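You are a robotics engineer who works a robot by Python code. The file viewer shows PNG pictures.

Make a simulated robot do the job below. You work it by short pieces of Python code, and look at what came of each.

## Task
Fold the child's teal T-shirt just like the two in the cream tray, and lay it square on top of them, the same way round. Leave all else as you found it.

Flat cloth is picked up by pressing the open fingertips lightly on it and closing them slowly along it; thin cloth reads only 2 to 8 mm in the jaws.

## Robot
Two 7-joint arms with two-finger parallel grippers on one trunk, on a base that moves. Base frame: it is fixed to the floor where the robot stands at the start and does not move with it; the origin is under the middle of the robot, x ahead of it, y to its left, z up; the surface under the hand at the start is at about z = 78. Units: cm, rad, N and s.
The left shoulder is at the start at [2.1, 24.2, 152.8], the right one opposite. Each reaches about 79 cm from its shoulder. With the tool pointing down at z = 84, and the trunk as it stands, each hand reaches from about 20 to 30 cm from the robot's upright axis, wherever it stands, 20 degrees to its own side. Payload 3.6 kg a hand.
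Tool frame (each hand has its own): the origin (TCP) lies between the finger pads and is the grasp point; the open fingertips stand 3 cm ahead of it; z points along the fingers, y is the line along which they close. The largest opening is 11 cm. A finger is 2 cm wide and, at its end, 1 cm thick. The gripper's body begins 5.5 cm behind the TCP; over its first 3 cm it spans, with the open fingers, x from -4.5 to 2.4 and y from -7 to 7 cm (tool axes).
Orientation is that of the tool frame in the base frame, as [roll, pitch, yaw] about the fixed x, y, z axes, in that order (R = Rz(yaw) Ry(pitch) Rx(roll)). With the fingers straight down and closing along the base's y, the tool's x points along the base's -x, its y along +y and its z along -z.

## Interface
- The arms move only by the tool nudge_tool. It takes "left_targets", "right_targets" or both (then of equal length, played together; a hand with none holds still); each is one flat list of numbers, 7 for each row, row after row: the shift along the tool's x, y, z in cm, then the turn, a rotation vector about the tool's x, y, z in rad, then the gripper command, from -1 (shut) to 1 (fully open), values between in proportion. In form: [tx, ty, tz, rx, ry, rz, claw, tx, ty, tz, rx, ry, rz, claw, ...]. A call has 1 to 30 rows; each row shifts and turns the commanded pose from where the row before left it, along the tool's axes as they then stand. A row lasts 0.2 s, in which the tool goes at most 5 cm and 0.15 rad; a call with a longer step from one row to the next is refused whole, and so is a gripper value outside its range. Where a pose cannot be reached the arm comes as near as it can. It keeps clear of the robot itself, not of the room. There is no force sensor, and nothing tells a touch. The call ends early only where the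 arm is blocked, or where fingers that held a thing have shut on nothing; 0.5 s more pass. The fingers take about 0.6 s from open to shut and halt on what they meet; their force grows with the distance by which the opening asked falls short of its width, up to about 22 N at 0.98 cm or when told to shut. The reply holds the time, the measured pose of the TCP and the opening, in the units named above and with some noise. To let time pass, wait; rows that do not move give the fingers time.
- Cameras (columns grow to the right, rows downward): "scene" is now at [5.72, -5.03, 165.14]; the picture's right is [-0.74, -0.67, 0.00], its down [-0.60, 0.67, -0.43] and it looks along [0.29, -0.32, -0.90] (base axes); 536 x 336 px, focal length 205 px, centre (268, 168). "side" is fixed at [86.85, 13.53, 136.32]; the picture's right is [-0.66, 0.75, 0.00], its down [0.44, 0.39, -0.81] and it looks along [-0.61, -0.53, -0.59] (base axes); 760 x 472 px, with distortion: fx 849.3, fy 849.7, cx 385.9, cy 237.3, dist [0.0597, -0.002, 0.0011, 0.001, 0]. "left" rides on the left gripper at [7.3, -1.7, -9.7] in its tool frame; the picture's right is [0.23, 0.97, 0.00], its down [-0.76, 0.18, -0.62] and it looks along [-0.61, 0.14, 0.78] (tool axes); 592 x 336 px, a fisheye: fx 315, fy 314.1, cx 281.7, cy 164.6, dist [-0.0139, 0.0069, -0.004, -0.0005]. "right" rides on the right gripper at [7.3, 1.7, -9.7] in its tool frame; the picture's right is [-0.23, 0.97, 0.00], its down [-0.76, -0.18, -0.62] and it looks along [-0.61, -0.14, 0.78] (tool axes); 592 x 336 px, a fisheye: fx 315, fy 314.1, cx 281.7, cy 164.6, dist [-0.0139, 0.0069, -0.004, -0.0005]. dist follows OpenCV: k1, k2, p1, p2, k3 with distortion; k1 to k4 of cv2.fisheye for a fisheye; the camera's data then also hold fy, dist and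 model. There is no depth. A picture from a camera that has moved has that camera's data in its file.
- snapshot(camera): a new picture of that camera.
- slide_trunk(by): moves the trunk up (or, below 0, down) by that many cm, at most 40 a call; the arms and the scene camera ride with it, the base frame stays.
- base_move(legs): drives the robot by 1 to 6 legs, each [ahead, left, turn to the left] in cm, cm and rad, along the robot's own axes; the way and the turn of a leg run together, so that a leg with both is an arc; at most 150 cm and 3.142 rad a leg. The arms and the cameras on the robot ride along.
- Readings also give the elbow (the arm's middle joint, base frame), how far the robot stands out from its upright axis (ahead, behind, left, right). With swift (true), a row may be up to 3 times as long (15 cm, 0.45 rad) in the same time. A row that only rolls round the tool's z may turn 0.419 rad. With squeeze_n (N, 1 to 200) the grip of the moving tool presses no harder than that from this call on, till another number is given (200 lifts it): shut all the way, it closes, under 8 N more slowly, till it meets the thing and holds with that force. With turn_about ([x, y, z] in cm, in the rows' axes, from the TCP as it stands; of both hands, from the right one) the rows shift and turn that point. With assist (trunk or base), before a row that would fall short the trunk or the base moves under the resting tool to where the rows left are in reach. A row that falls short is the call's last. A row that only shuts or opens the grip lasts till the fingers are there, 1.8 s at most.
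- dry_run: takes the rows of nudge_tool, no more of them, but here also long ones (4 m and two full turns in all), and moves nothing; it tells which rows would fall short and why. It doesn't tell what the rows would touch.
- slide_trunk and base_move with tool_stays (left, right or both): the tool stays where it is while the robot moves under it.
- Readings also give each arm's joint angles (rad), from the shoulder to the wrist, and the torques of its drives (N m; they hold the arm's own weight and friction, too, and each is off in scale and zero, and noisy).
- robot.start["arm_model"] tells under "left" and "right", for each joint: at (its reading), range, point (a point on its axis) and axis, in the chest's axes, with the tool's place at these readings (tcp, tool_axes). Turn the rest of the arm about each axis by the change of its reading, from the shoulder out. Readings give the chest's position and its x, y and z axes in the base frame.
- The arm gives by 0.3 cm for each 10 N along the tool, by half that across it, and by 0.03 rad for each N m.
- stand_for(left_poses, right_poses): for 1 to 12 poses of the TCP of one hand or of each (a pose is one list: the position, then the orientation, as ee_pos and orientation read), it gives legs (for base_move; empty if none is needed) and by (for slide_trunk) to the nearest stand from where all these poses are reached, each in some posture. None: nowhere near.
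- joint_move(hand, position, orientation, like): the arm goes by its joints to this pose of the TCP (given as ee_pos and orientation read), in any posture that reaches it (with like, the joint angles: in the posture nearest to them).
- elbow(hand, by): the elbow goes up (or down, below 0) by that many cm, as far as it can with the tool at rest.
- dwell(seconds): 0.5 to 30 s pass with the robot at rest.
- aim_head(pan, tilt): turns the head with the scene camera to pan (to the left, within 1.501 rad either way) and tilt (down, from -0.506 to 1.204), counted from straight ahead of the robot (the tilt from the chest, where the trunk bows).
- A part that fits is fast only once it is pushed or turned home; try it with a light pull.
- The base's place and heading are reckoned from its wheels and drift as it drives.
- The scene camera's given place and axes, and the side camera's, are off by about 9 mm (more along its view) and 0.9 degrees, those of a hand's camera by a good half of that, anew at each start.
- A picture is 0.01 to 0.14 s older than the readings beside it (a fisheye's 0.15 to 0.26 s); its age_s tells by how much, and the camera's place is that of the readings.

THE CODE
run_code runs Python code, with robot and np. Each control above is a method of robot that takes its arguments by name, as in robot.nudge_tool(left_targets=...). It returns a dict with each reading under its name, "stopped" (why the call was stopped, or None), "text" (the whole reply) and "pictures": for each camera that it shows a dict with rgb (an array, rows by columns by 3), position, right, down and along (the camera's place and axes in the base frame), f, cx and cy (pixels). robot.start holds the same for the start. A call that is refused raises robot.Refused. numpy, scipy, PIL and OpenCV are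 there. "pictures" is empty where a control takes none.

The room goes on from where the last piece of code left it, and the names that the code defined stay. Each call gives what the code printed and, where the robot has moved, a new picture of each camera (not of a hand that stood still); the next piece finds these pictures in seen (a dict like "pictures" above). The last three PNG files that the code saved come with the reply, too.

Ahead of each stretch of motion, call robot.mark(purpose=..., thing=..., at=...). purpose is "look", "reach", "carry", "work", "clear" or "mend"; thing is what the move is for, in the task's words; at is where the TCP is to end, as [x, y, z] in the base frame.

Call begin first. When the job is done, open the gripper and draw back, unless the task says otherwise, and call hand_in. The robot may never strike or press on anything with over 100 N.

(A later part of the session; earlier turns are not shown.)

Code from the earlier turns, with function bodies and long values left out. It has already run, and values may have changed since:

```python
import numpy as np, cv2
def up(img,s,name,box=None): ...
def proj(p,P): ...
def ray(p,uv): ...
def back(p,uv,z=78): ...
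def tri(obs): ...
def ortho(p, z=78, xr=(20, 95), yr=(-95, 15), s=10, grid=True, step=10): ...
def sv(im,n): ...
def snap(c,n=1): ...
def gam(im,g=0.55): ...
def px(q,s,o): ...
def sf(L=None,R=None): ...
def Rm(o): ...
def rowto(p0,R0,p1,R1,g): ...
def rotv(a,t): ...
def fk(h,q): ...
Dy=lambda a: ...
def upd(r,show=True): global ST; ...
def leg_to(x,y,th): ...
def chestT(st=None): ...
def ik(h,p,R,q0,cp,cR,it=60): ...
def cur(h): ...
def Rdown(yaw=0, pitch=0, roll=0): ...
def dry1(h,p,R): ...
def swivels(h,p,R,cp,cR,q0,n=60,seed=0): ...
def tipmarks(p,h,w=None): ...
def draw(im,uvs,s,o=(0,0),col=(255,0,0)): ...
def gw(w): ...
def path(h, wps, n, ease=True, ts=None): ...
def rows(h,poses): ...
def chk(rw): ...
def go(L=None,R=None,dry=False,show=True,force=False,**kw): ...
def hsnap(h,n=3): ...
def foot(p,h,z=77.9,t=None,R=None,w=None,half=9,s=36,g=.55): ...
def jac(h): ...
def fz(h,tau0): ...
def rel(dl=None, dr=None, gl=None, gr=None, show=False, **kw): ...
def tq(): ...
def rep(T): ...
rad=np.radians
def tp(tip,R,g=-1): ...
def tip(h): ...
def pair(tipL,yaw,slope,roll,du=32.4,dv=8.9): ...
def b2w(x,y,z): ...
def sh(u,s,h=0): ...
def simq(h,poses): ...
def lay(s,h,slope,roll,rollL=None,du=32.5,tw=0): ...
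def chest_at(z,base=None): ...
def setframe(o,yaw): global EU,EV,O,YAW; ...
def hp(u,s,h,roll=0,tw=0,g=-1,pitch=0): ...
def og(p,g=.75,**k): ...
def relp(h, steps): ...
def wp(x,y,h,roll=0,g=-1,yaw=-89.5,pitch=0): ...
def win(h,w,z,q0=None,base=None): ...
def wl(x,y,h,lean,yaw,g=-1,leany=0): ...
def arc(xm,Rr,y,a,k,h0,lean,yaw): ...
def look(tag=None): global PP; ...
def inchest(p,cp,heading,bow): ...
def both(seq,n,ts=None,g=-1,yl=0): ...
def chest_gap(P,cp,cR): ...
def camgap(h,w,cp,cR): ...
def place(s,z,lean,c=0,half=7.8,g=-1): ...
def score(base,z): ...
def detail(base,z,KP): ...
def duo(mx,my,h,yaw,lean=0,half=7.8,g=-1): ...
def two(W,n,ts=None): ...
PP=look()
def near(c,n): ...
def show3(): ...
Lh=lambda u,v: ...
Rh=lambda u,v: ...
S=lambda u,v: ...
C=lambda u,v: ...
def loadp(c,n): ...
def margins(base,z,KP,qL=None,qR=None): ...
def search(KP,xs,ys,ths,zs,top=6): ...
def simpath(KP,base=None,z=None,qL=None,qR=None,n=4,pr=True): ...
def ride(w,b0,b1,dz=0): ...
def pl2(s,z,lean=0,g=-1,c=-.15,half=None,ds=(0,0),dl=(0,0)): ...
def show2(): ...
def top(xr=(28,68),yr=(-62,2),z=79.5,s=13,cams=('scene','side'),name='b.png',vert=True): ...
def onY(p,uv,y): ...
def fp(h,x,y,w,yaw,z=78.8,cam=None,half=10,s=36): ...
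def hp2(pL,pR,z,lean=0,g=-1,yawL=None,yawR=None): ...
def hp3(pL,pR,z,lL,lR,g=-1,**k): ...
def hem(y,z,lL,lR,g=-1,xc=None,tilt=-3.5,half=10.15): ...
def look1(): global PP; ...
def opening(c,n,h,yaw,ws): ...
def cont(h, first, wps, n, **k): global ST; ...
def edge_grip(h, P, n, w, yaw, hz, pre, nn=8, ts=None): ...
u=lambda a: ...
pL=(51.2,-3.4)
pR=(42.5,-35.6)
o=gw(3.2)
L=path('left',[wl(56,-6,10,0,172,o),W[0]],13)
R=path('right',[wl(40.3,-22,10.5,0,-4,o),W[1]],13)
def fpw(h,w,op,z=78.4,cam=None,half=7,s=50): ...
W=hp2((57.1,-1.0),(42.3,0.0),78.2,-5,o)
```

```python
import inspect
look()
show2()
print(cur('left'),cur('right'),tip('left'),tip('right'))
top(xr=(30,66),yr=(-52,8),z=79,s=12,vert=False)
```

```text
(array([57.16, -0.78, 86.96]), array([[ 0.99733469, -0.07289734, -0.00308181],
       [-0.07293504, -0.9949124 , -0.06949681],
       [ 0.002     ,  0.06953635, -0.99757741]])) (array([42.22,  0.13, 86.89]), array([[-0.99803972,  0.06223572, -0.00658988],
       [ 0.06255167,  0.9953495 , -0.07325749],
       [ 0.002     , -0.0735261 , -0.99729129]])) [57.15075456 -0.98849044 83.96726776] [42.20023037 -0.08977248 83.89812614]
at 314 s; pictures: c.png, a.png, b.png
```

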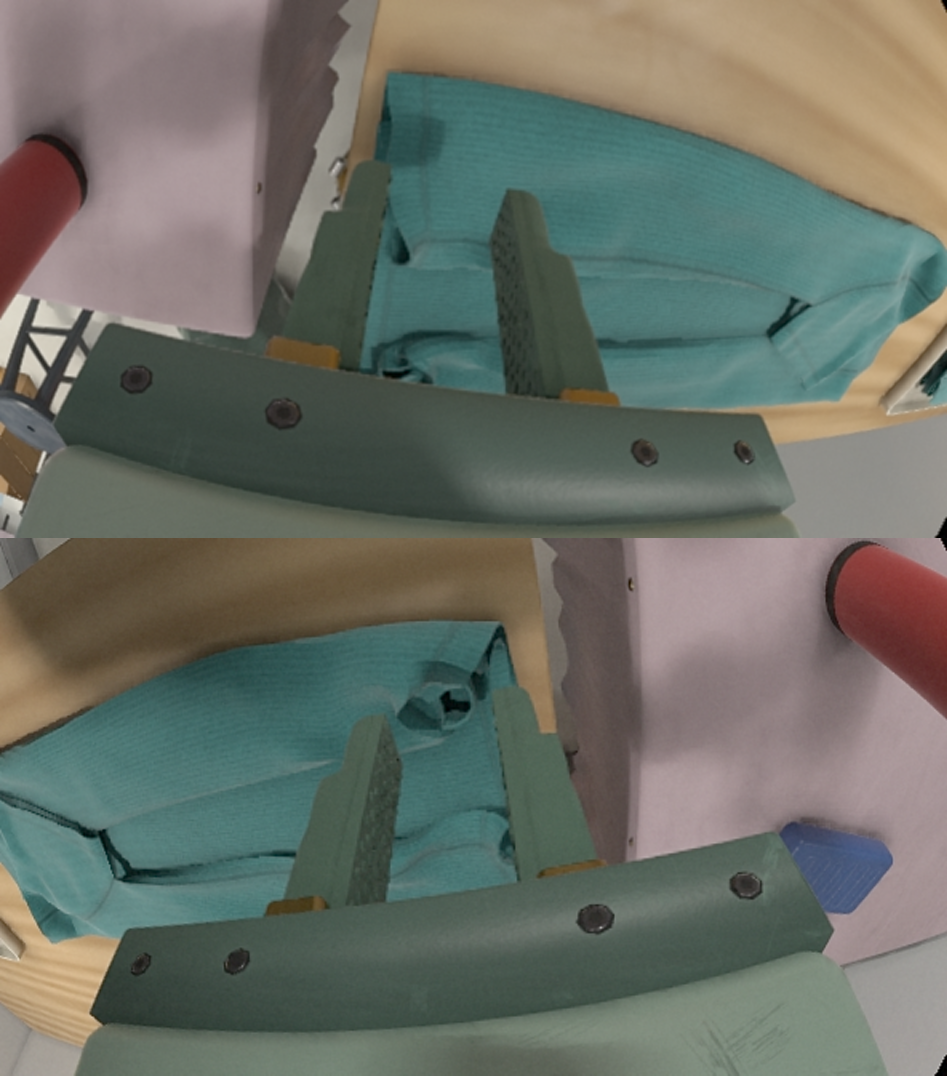

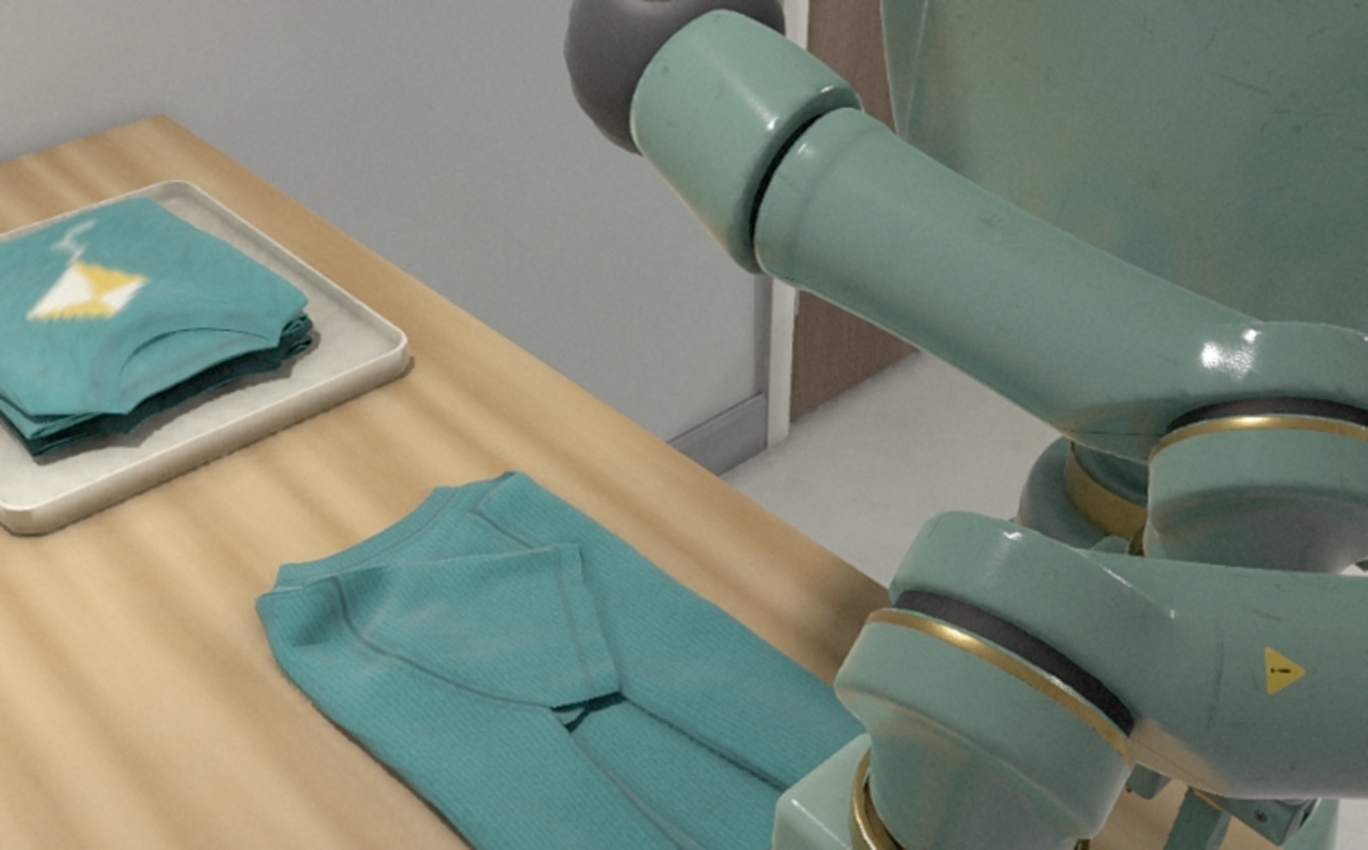

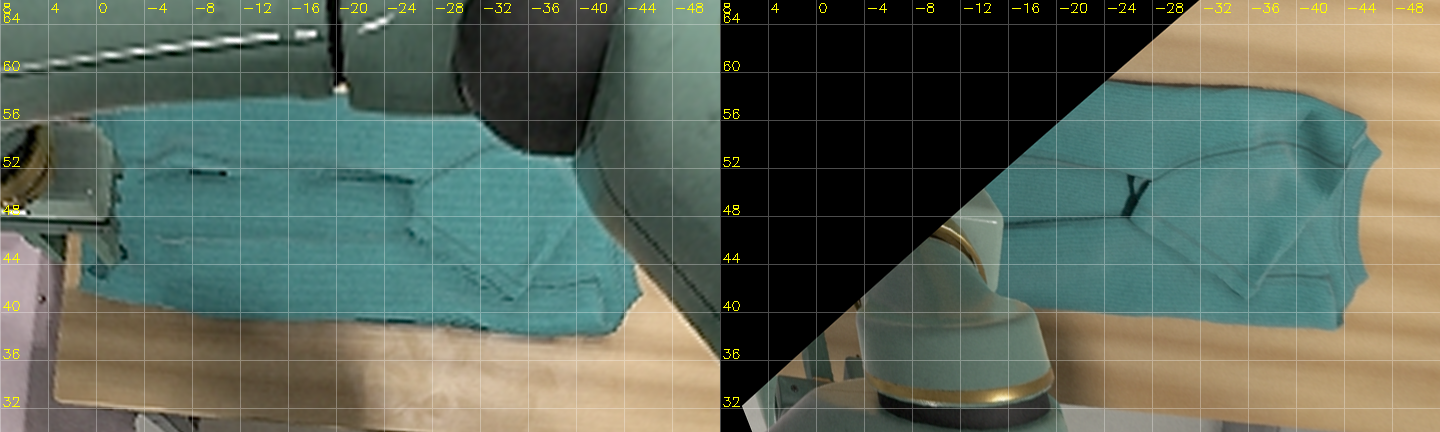

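```python
W=hp2((57.1,-.25),(42.5,.7),78.15,-4)
a=fpw('left',W[0],3.2,z=78.3,half=6,s=55);b=fpw('right',W[1],3.2,z=78.3,half=6,s=55)
sv(np.hstack([a,b]),'b.png')
up(gam(PP['right']['f32'],.6),7,'a.png',(215,35,355,135))
up(gam(PP['left']['f32'],.6),5,'c.png',(190,30,370,260))
```

```text
at 314 s; pictures: b.png, a.png, c.png
```

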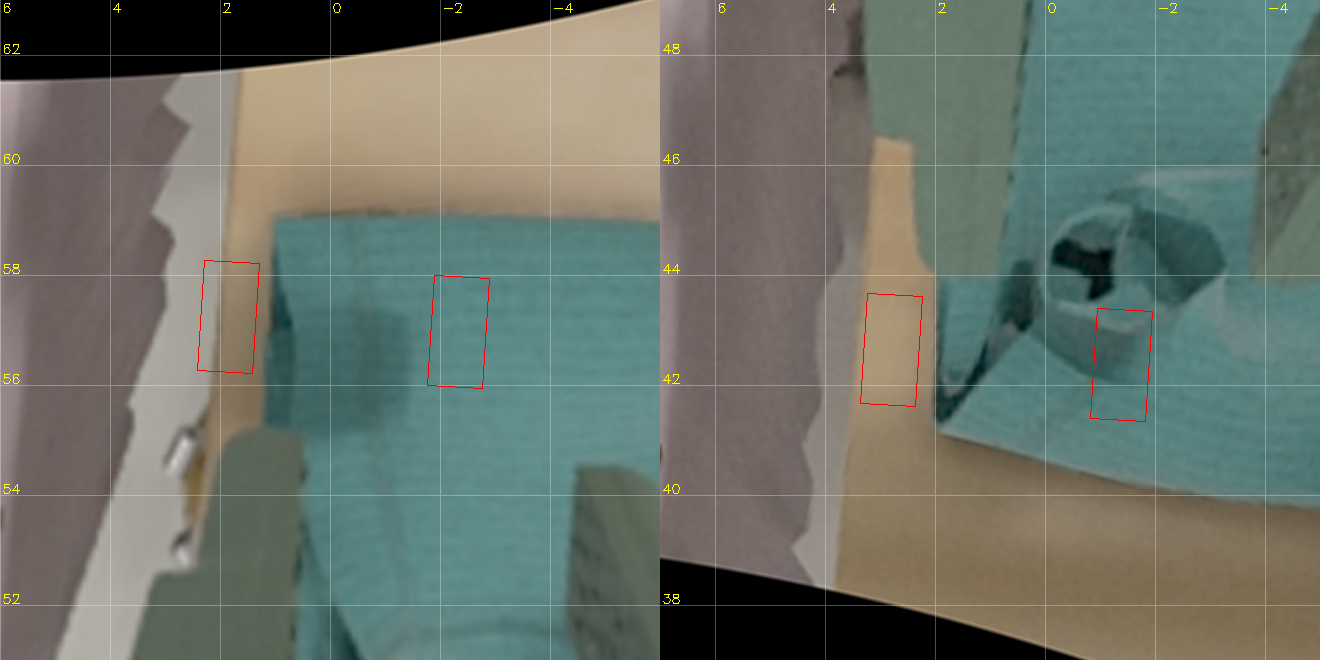

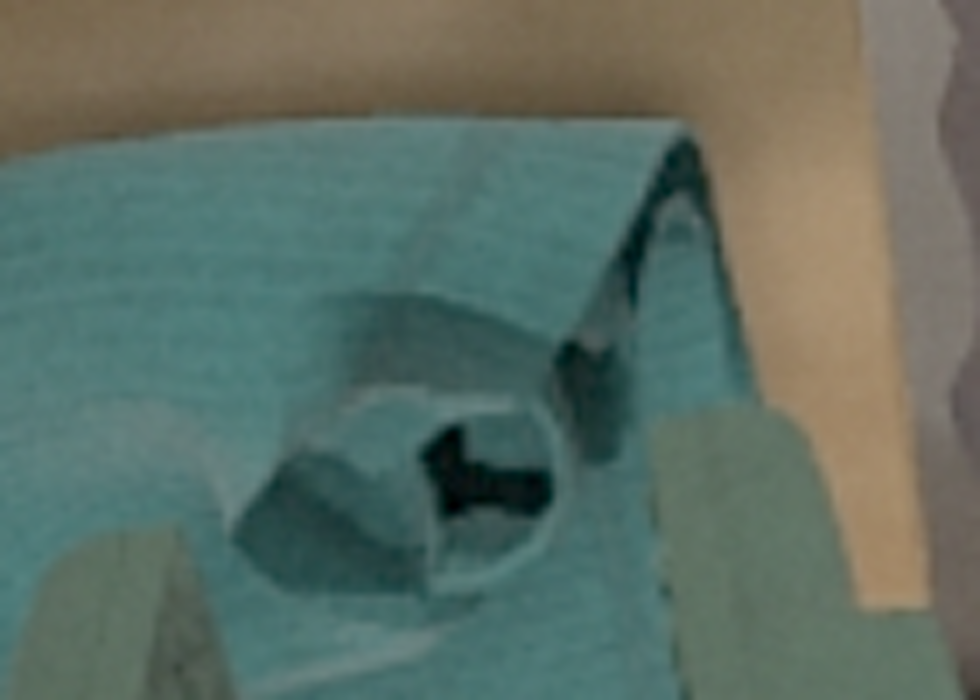

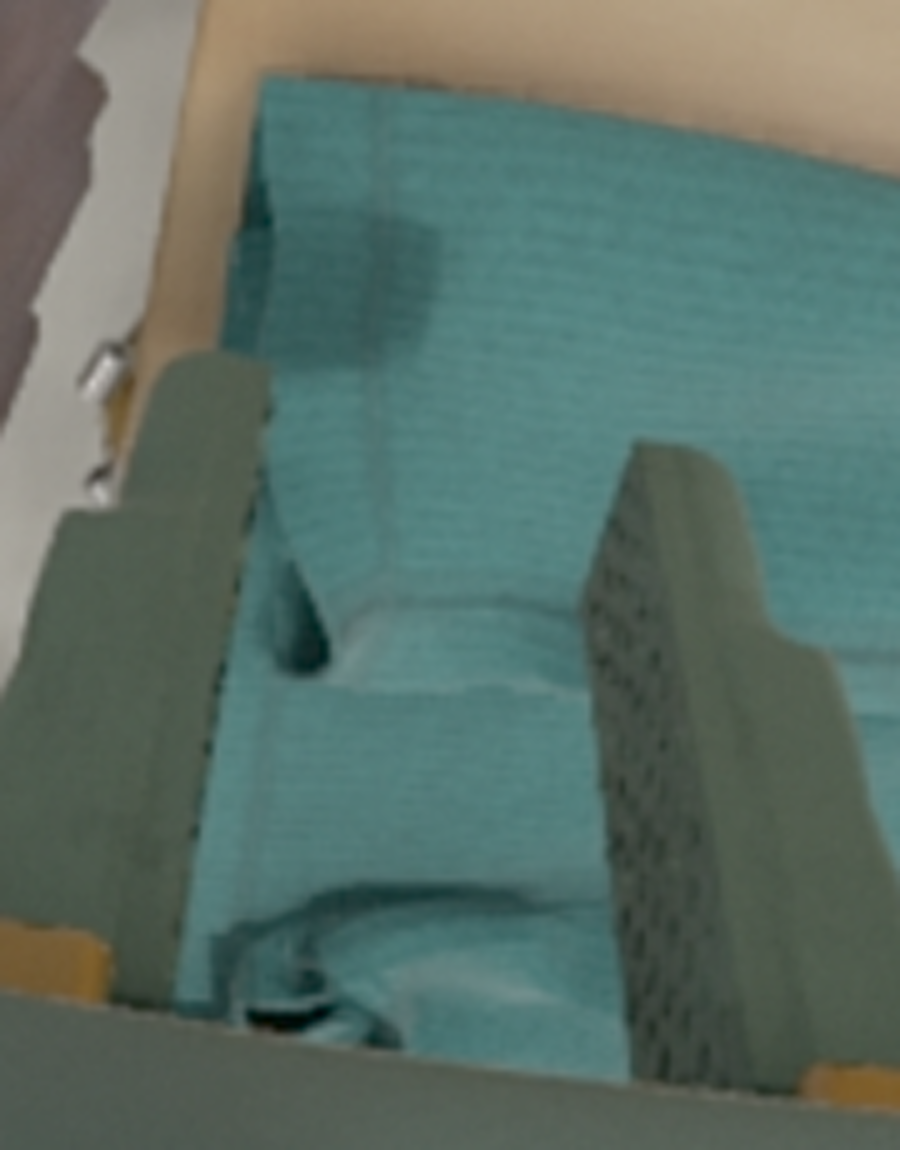

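```python
try:
    print(tri([(PP['right'],(285,104)),(PP['left'],(248,234))]))
except Exception as e: print(e)
for nm,uv in dict(hole=(285,104),ringnear=(280,91),tipL=(249,112),wallbase=(275,78),hemstart=(294,86),ringfar=(283,118)).items():
    print(nm,[back(PP['right'],uv,z).round(1) for z in(78.8,80,81)])
uv=proj(PP['scene'],np.array([44,-1,79.]));u_,v_=int(uv[0]),int(uv[1]);print(uv)
up(gam(PP['scene']['f32'],.6),12,'a.png',(max(u_-40,0),v_-35,u_+40,v_+35))
```

```text
(array([43.53669416, -0.58315462, 79.75325747]), [array([-3.6,  0.9]), array([-2.6, -0.6])])
hole [array([44. , -0.6, 78.8]), array([43.4, -0.3, 80. ]), array([42.9, -0.1, 81. ])]
ringnear [array([43. , -0.6, 78.8]), array([42.5, -0.3, 80. ]), array([42.1, -0.1, 81. ])]
tipL [array([44. , -3. , 78.8]), array([43.4, -2.6, 80. ]), array([42.9, -2.2, 81. ])]
wallbase [array([42.1, -0.6, 78.8]), array([41.6, -0.4, 80. ]), array([41.2, -0.2, 81. ])]
hemstart [array([42.9,  0.3, 78.8]), array([42.4,  0.5, 80. ]), array([41.9,  0.7, 81. ])]
ringfar [array([45. , -1. , 78.8]), array([44.3, -0.7, 80. ]), array([43.8, -0.5, 81. ])]
[213.75191709 232.12459094]
at 314 s; pictures: a.png
```

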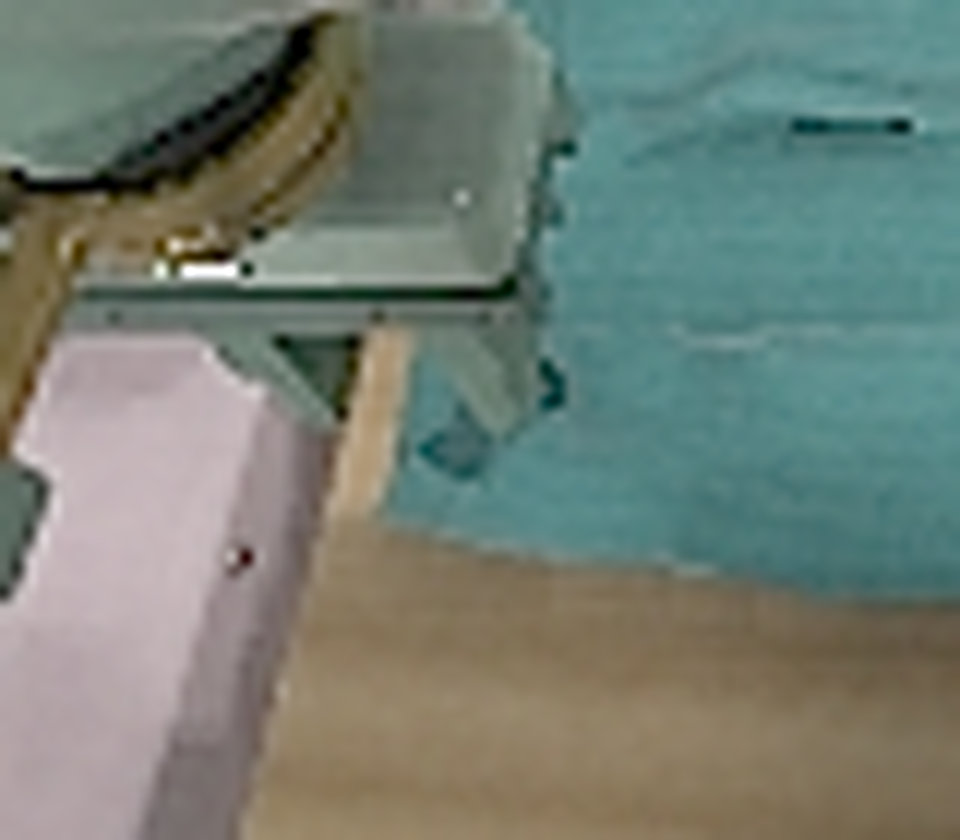

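```python
robot.mark(purpose='work',thing="teal T-shirt (smooth the curled hem corner)",at=[46.5,1.0,82])
yw=4
W=hp2((57.1,-.25),(42.5,.7),82.5,-4,gw(3.2))
R_=path('right',[wl(41.6,-4.6,3.6,2,yw,-1),wl(41.6,-4.9,1.0,3,yw,-1)],6)
R_=cont('right',R_,[wl(44,-2.1,.9,7,yw,-1),wl(46.6,.7,.85,11,yw,-1)],7)
R_=cont('right',R_,[wl(47.3,1.7,2.6,12,yw,-1),wl(45.5,1.4,4.6,7,yw,gw(1.5)),W[1]],7)
go(R=R_,dry=True)
r=go(R=R_)
look();show2()
up(gam(PP['right']['f32'],.6),5,'b.png',(200,35,400,200))
```

```text
DRY {'right_targets': (np.float64(1.95), np.float64(0.058))} every row is in reach
t 318.5 stopped None
  left [57.15, -0.77, 86.96] [3.072, -0.002, -0.073] w 3.26 q [1.011, 0.367, -1.047, 1.405, 1.62, -1.986, -1.78] elb [35.0, 19.1, 104.88]
  right [42.54, 0.94, 85.45] [-3.07, -0.005, 3.073] w 3.17 q [1.23, -0.297, -1.665, 1.136, 1.735, -1.819, 2.18] elb [39.1, -25.97, 109.61]
  base [6.79, -15.55, 0.057] chest [10.62, -15.32, 122.73] [0.9919, 0.057, -0.1139] out [62.0, 31.0, 41.0, 31.0] trunk [-34.1, 42.2]
at 319 s; pictures: scene, right, side, c.png, a.png, b.png
```

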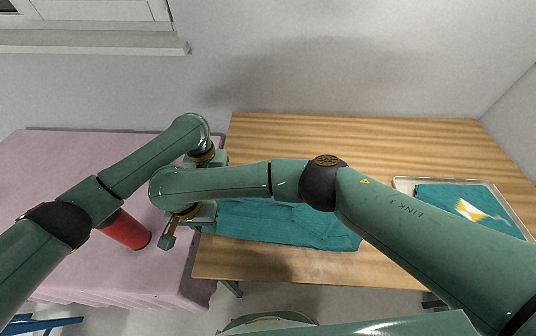

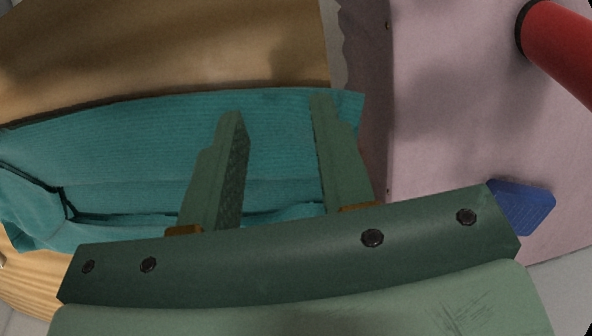

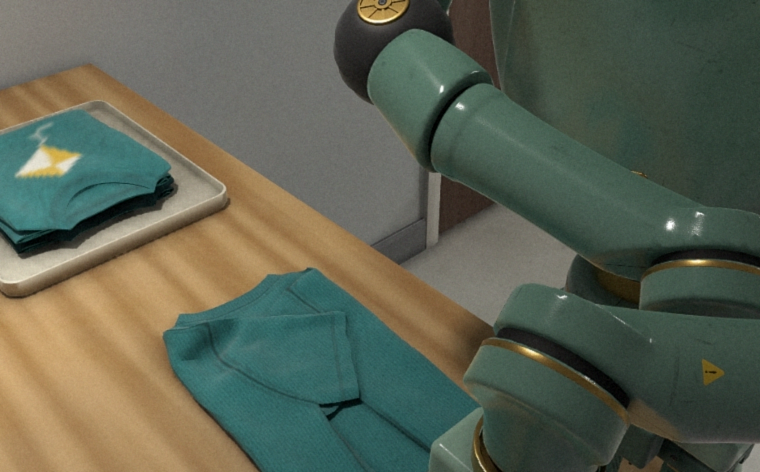

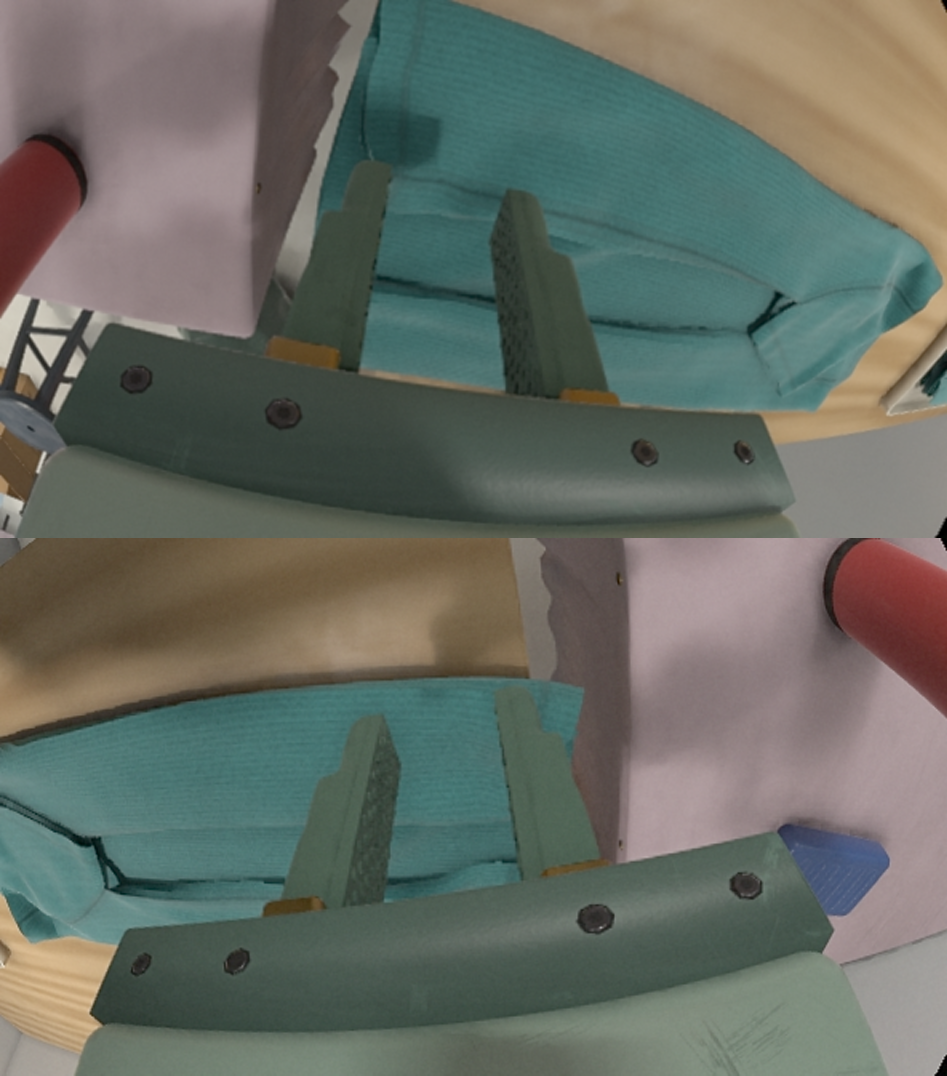

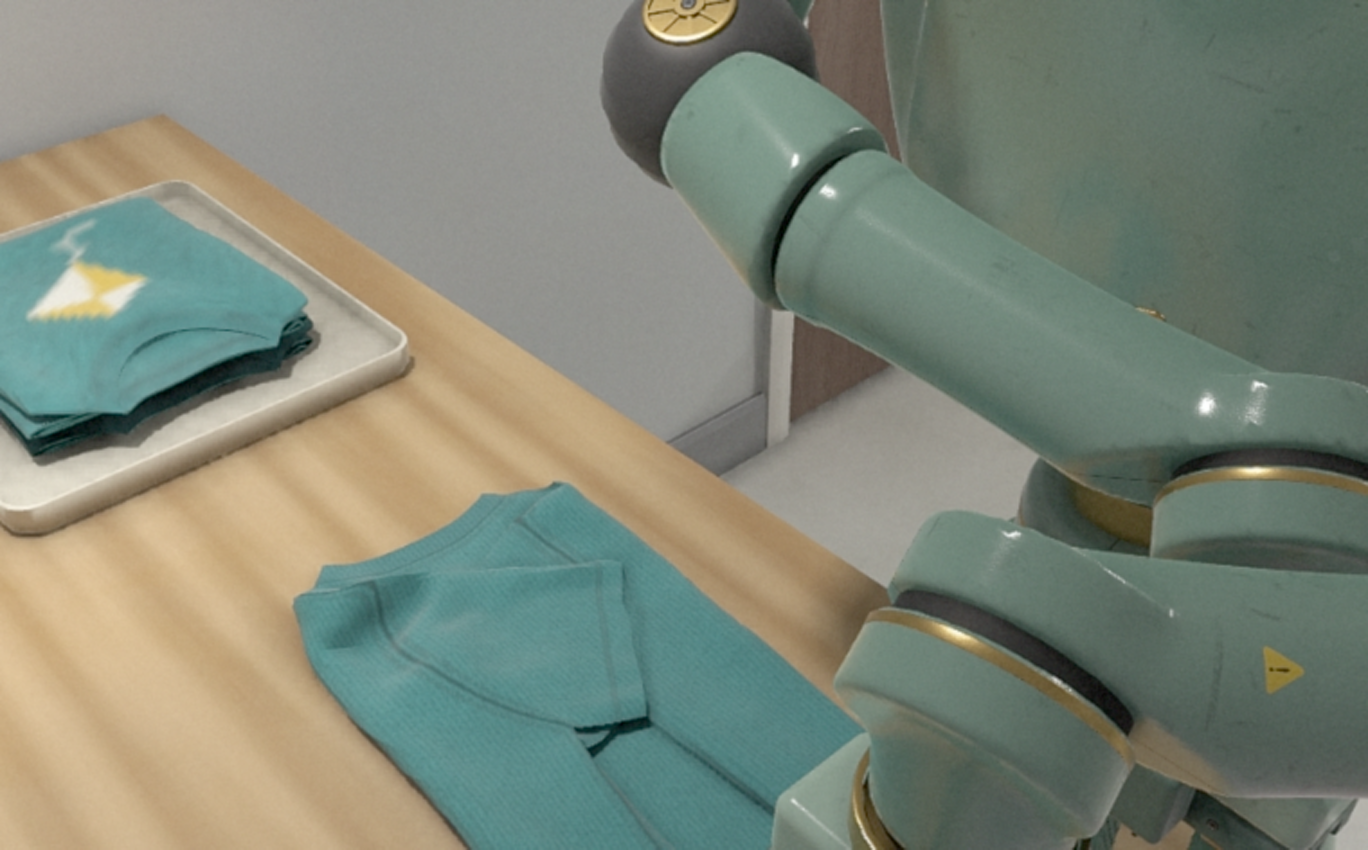

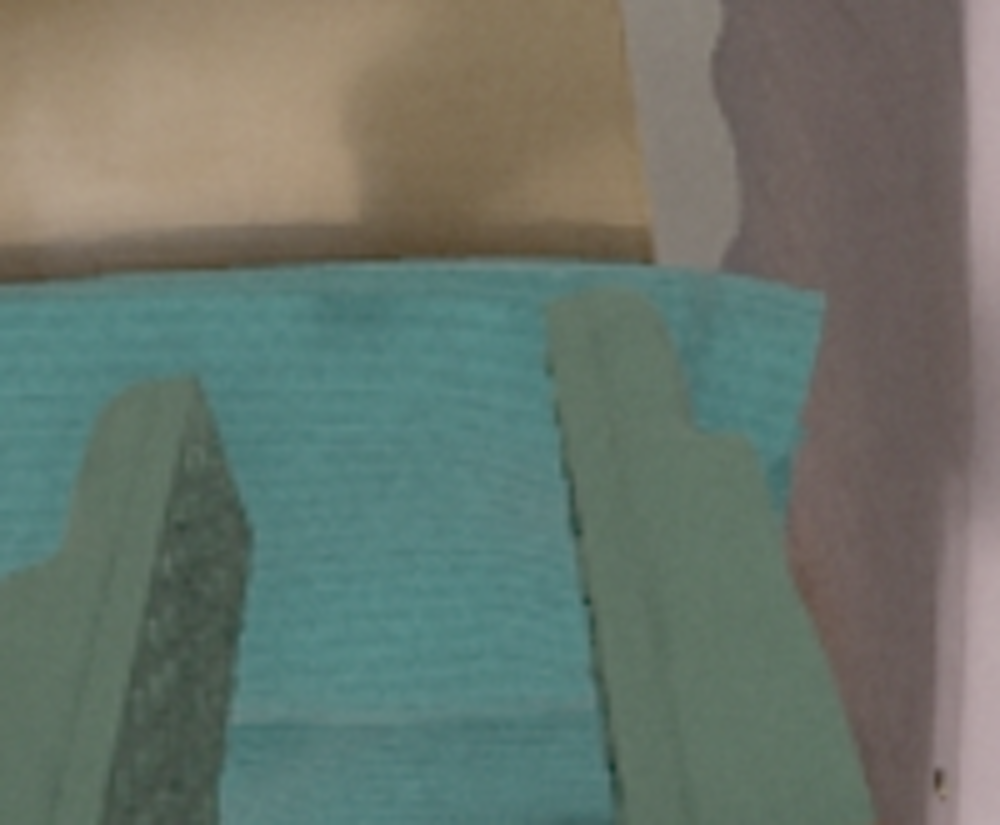

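```python
top(xr=(30,68),yr=(-52,10),z=79,s=12,vert=False)
a=og(PP['left'],z=78.6,xr=(46,68),yr=(-14,10),s=32,step=2);b=og(PP['right'],z=78.6,xr=(36,58),yr=(-14,10),s=32,step=2)
sv(np.hstack([a,b]),'a.png')
a=og(PP['left'],z=78.8,xr=(32,68),yr=(-52,10),s=14,step=4);b=og(PP['right'],z=78.8,xr=(32,68),yr=(-52,10),s=14,step=4)
sv(np.vstack([a,b]),'c.png')
```

```text
at 319 s; pictures: b.png, a.png, c.png
```

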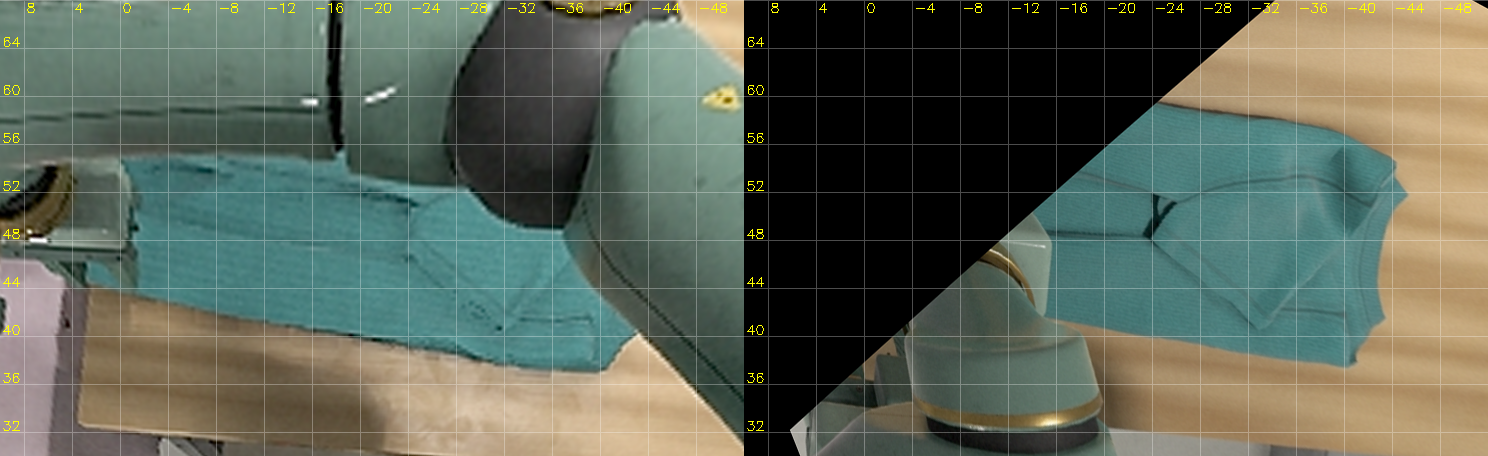

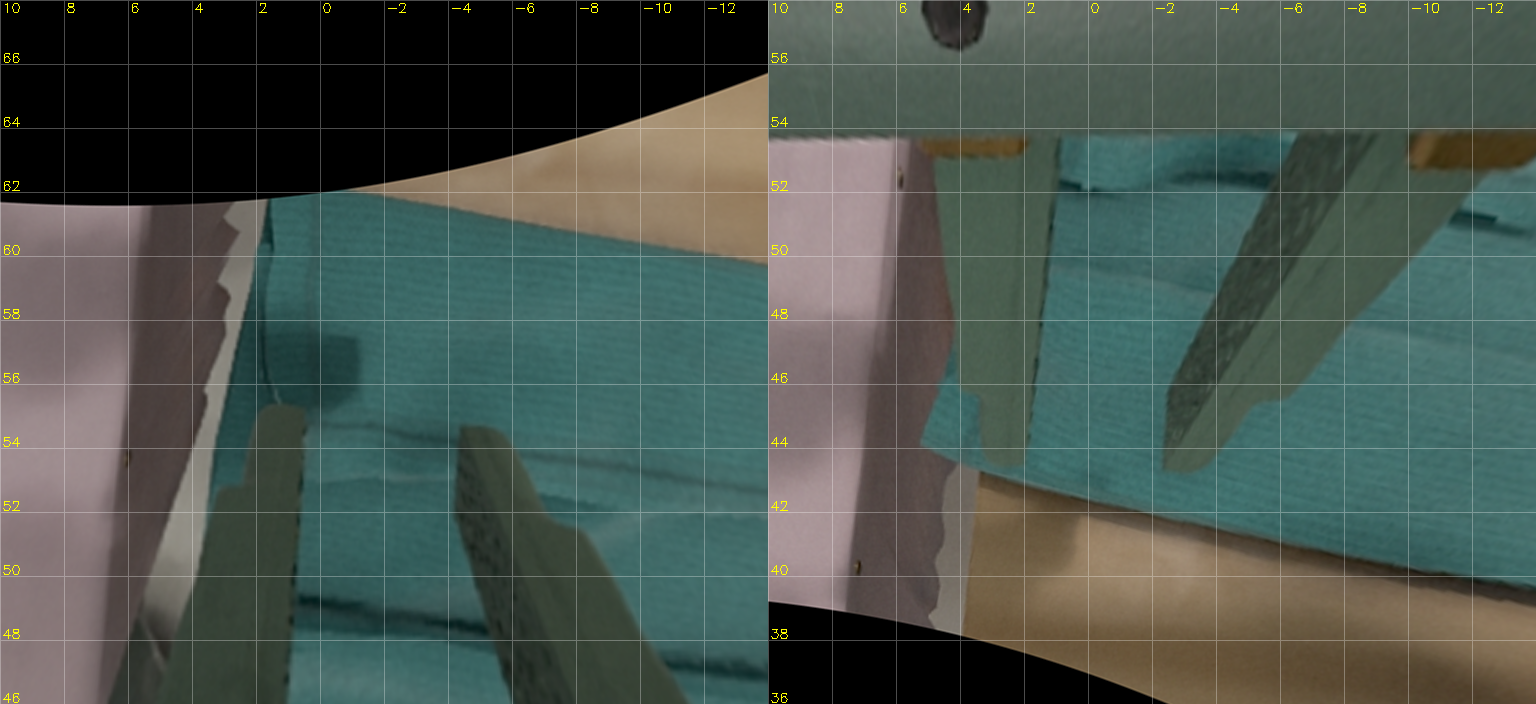

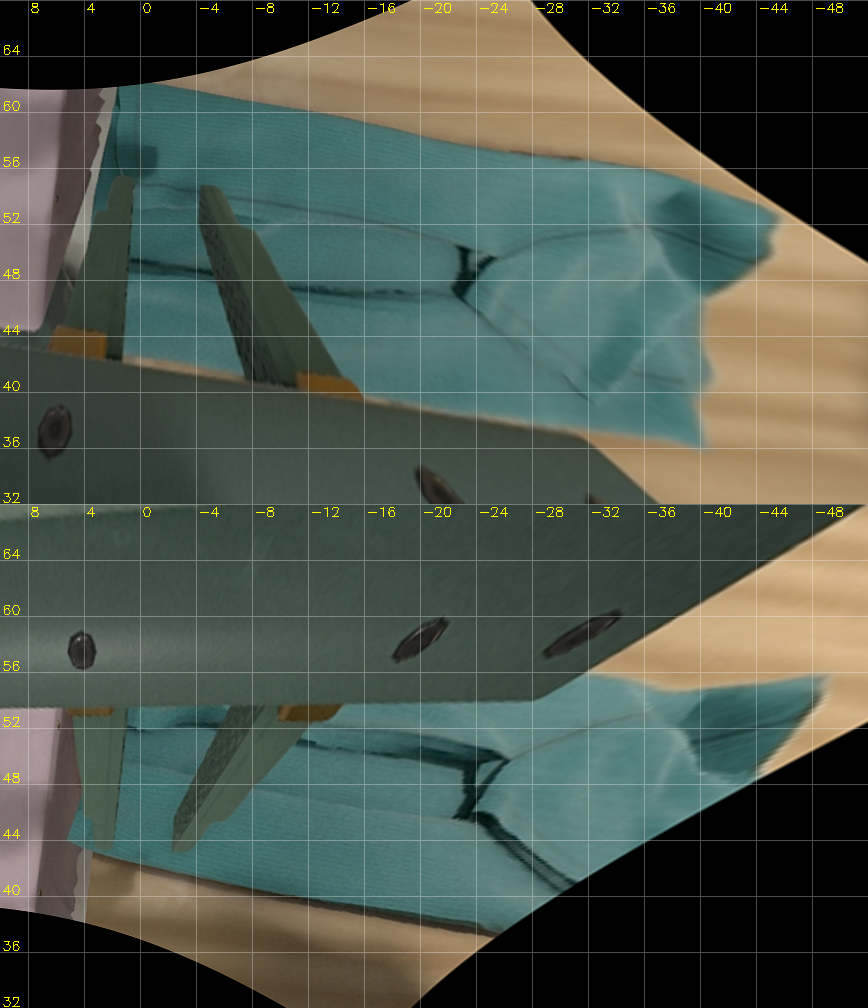

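```python
up(gam(PP['scene']['f32'],.8),5,'a.png',(0,110,260,336))
up(gam(PP['right']['f32'],.7),3,'b.png',(300,0,592,336))
for h in('left','right'): print(h,[np.round(j['range'],2).tolist() for j in robot.start['arm_model'][h]['joints']] if isinstance(robot.start['arm_model'][h],dict) and 'joints' in robot.start['arm_model'][h] else robot.start['arm_model'][h].keys())
print(PP['left']['position'],PP['right']['position'],PP['scene']['position'])
```

```text
left dict_keys(['at', 'range', 'point', 'axis', 'slides', 'tcp', 'tool_axes'])
right dict_keys(['at', 'range', 'point', 'axis', 'slides', 'tcp', 'tool_axes'])
[64.7833585   0.83200691 96.46511701] [35.48843241  4.09298865 95.1981209 ] [ 21.17 -15.56 136.55]
at 319 s; pictures: a.png, b.png
```

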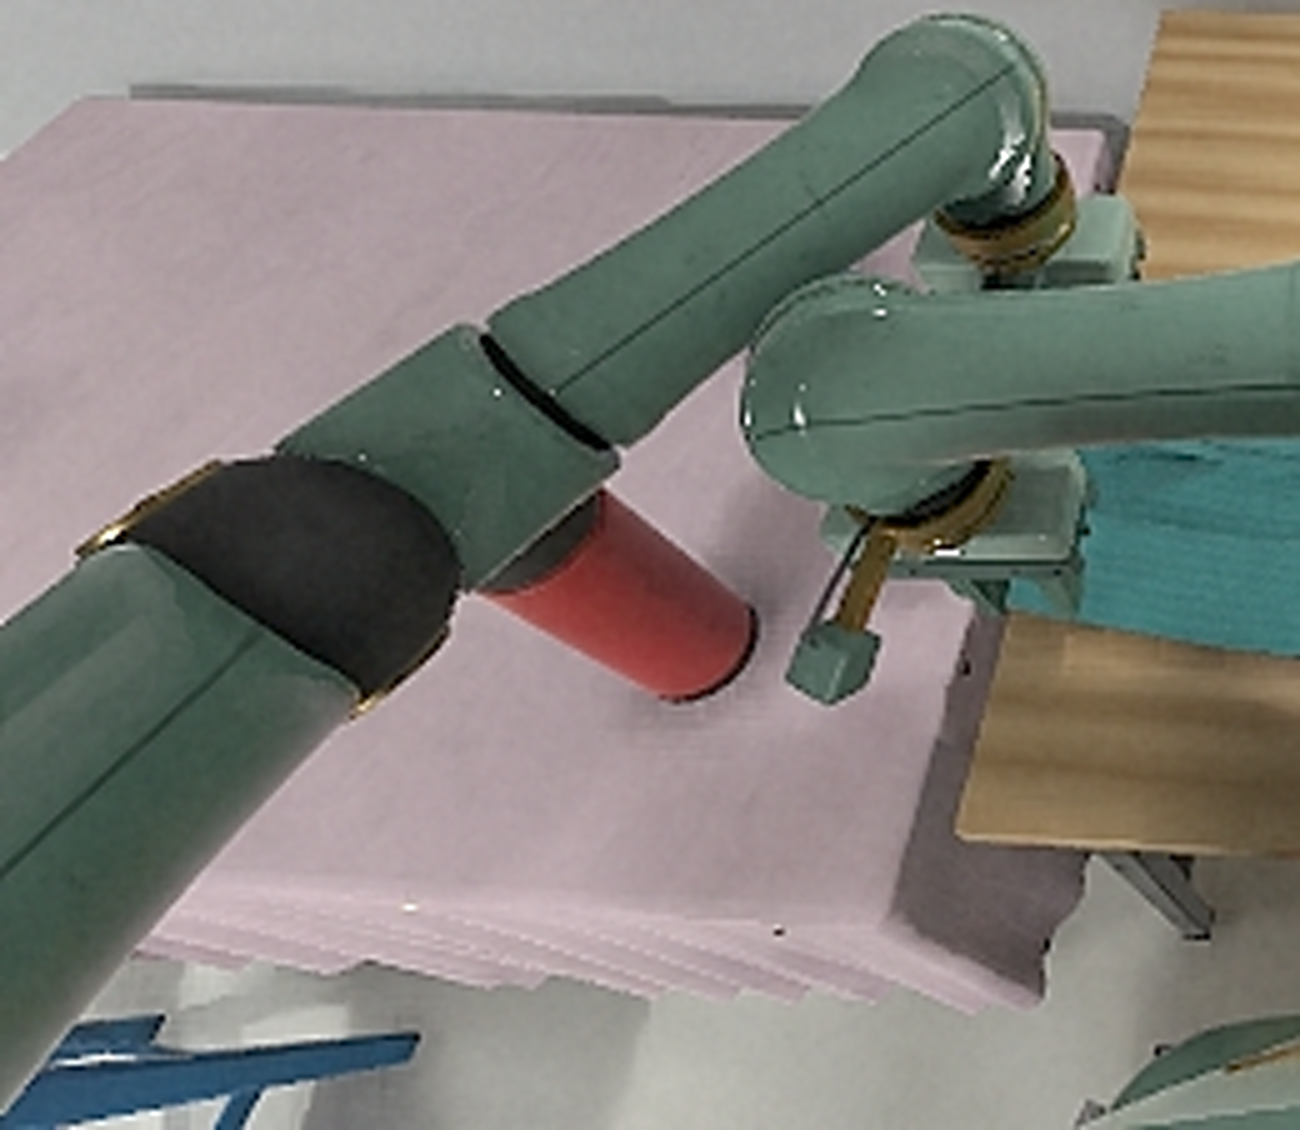

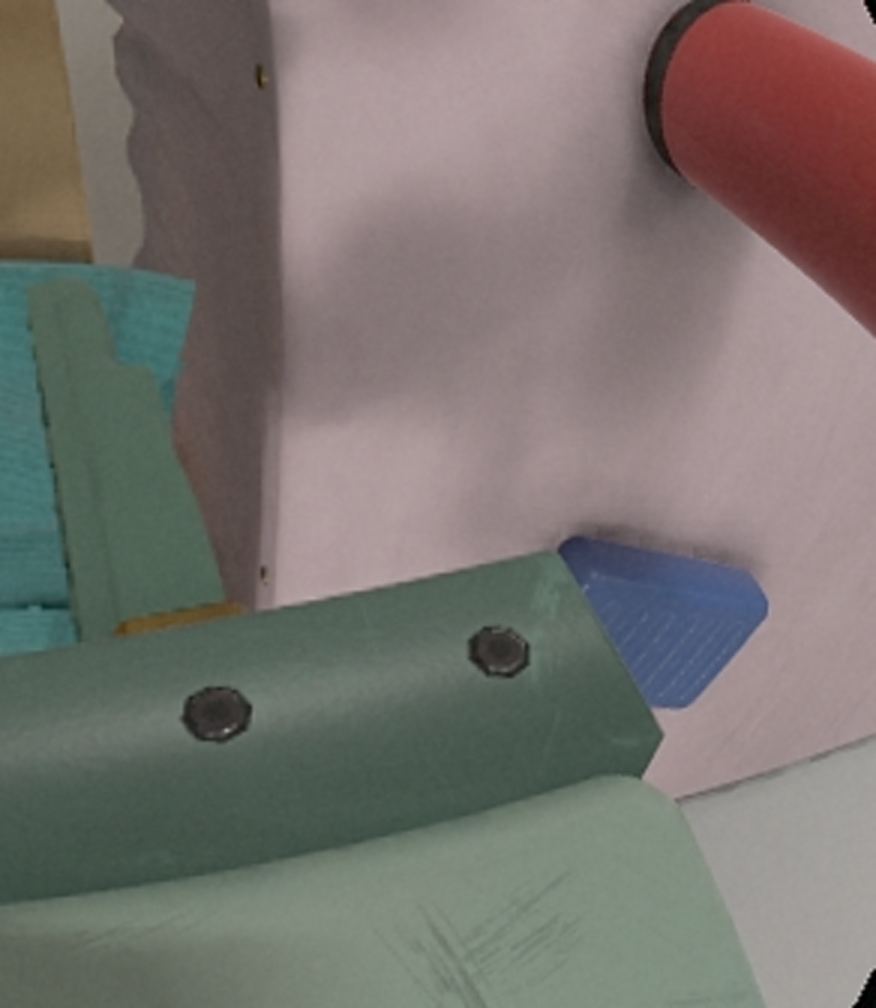

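```python
print(tri([(PP['scene'],(967/5,110+665/5)),(PP['right'],(300+262/3,75/3)),(PP['left'],(259/1.6,188/1.6))]))
print(robot.start['arm_model']['right']['range'])
YA=-10.5
eH=np.array([np.sin(rad(YA)),-np.cos(rad(YA))])   # toward collar
PinR=np.array([45.47,1.9]);PinL=np.array([59.99,-.7])
def hg(h,Pin,w,lean,z,g=None,ya=YA):
    # inner finger's inner tip corner stays at Pin,z ; opening w
    Rr=rotv([0,0,1],rad(ya))@rotv([1,0,0],rad(lean))@Rdown(rad(180 if h=='left' else 0))
    yv=Rr[:,1]*np.sign(Rr[1,1])
    return tp(np.r_[Pin,z]+yv*w/2,Rr,gw(w) if g is None else g)
WL=hg('left',PinL,3.4,-7,78.3);WR=hg('right',PinR,3.6,-13,78.3)
print(WL[0],WR[0])
simpath([[ (cur('left')+(0,)),(cur('right')+(0,))],[WL,WR]])
go(*two([[hg('left',PinL,3.4,-7,80.5),hg('right',PinR,3.6,-13,80.5)],[WL,WR]],6),dry=True)
sv(np.hstack([fpw('left',WL,3.4,z=78.3,half=6,s=55),fpw('right',WR,3.6,z=78.3,half=6,s=55)]),'b.png')
```

```text
(array([45.14710443,  9.64998516, 64.84220185]), [array([-1.8,  2.7]), array([-0.5,  8.9]), array([ 2.2, -0.2])])
[[-1.15192, 2.96706], [-0.40143, 2.56563], [-2.56563, 2.56563], [0.03491, 2.51327], [-2.86234, 2.86234], [-2.86234, 2.86234], [-3.00197, 3.00197]]
[60.36411796  1.31855988 81.07046057] [45.91259893  4.28805015 80.8181983 ]
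[43.  1. 85.]  | l e0.0 q[ 1.01  0.38 -1.05  1.43  1.62 -1.99 -1.76] el[ 35.  19. 105.] cam42.8 | r e0.0 q[ 1.23 -0.29 -1.67  1.16  1.73 -1.82  2.2 ] el[ 40. -26. 109.] cam17.1
[46.  4. 81.]  | l e0.0 q[ 0.97  0.29 -0.99  1.1   1.49 -1.77 -2.23] el[ 35.  17. 104.] cam48.0 | r e18.5 q[ 1.1  -0.38 -1.57  0.43  1.58 -1.84  1.97] el[ 37. -24. 107.] cam24.7
DRY {'left_targets': (np.float64(1.53), np.float64(0.035)), 'right_targets': (np.float64(1.63), np.float64(0.053))} right hand would fall short: row 2, 3, 4, 5, 6 (row 2: joint 2 at its end (1 is at the shoulder); short by 0.8 cm and 0.017 rad; no clear posture reaches the last pose from here; it does with the base 7.1 cm ahead and 7.1 to the left; it does with the tool turned by [0.524, -0.087, 0.0] rad about the base axes; with assist the robot looks for a place from which the rows are in reach)
at 319 s; pictures: scene, side, b.png
```

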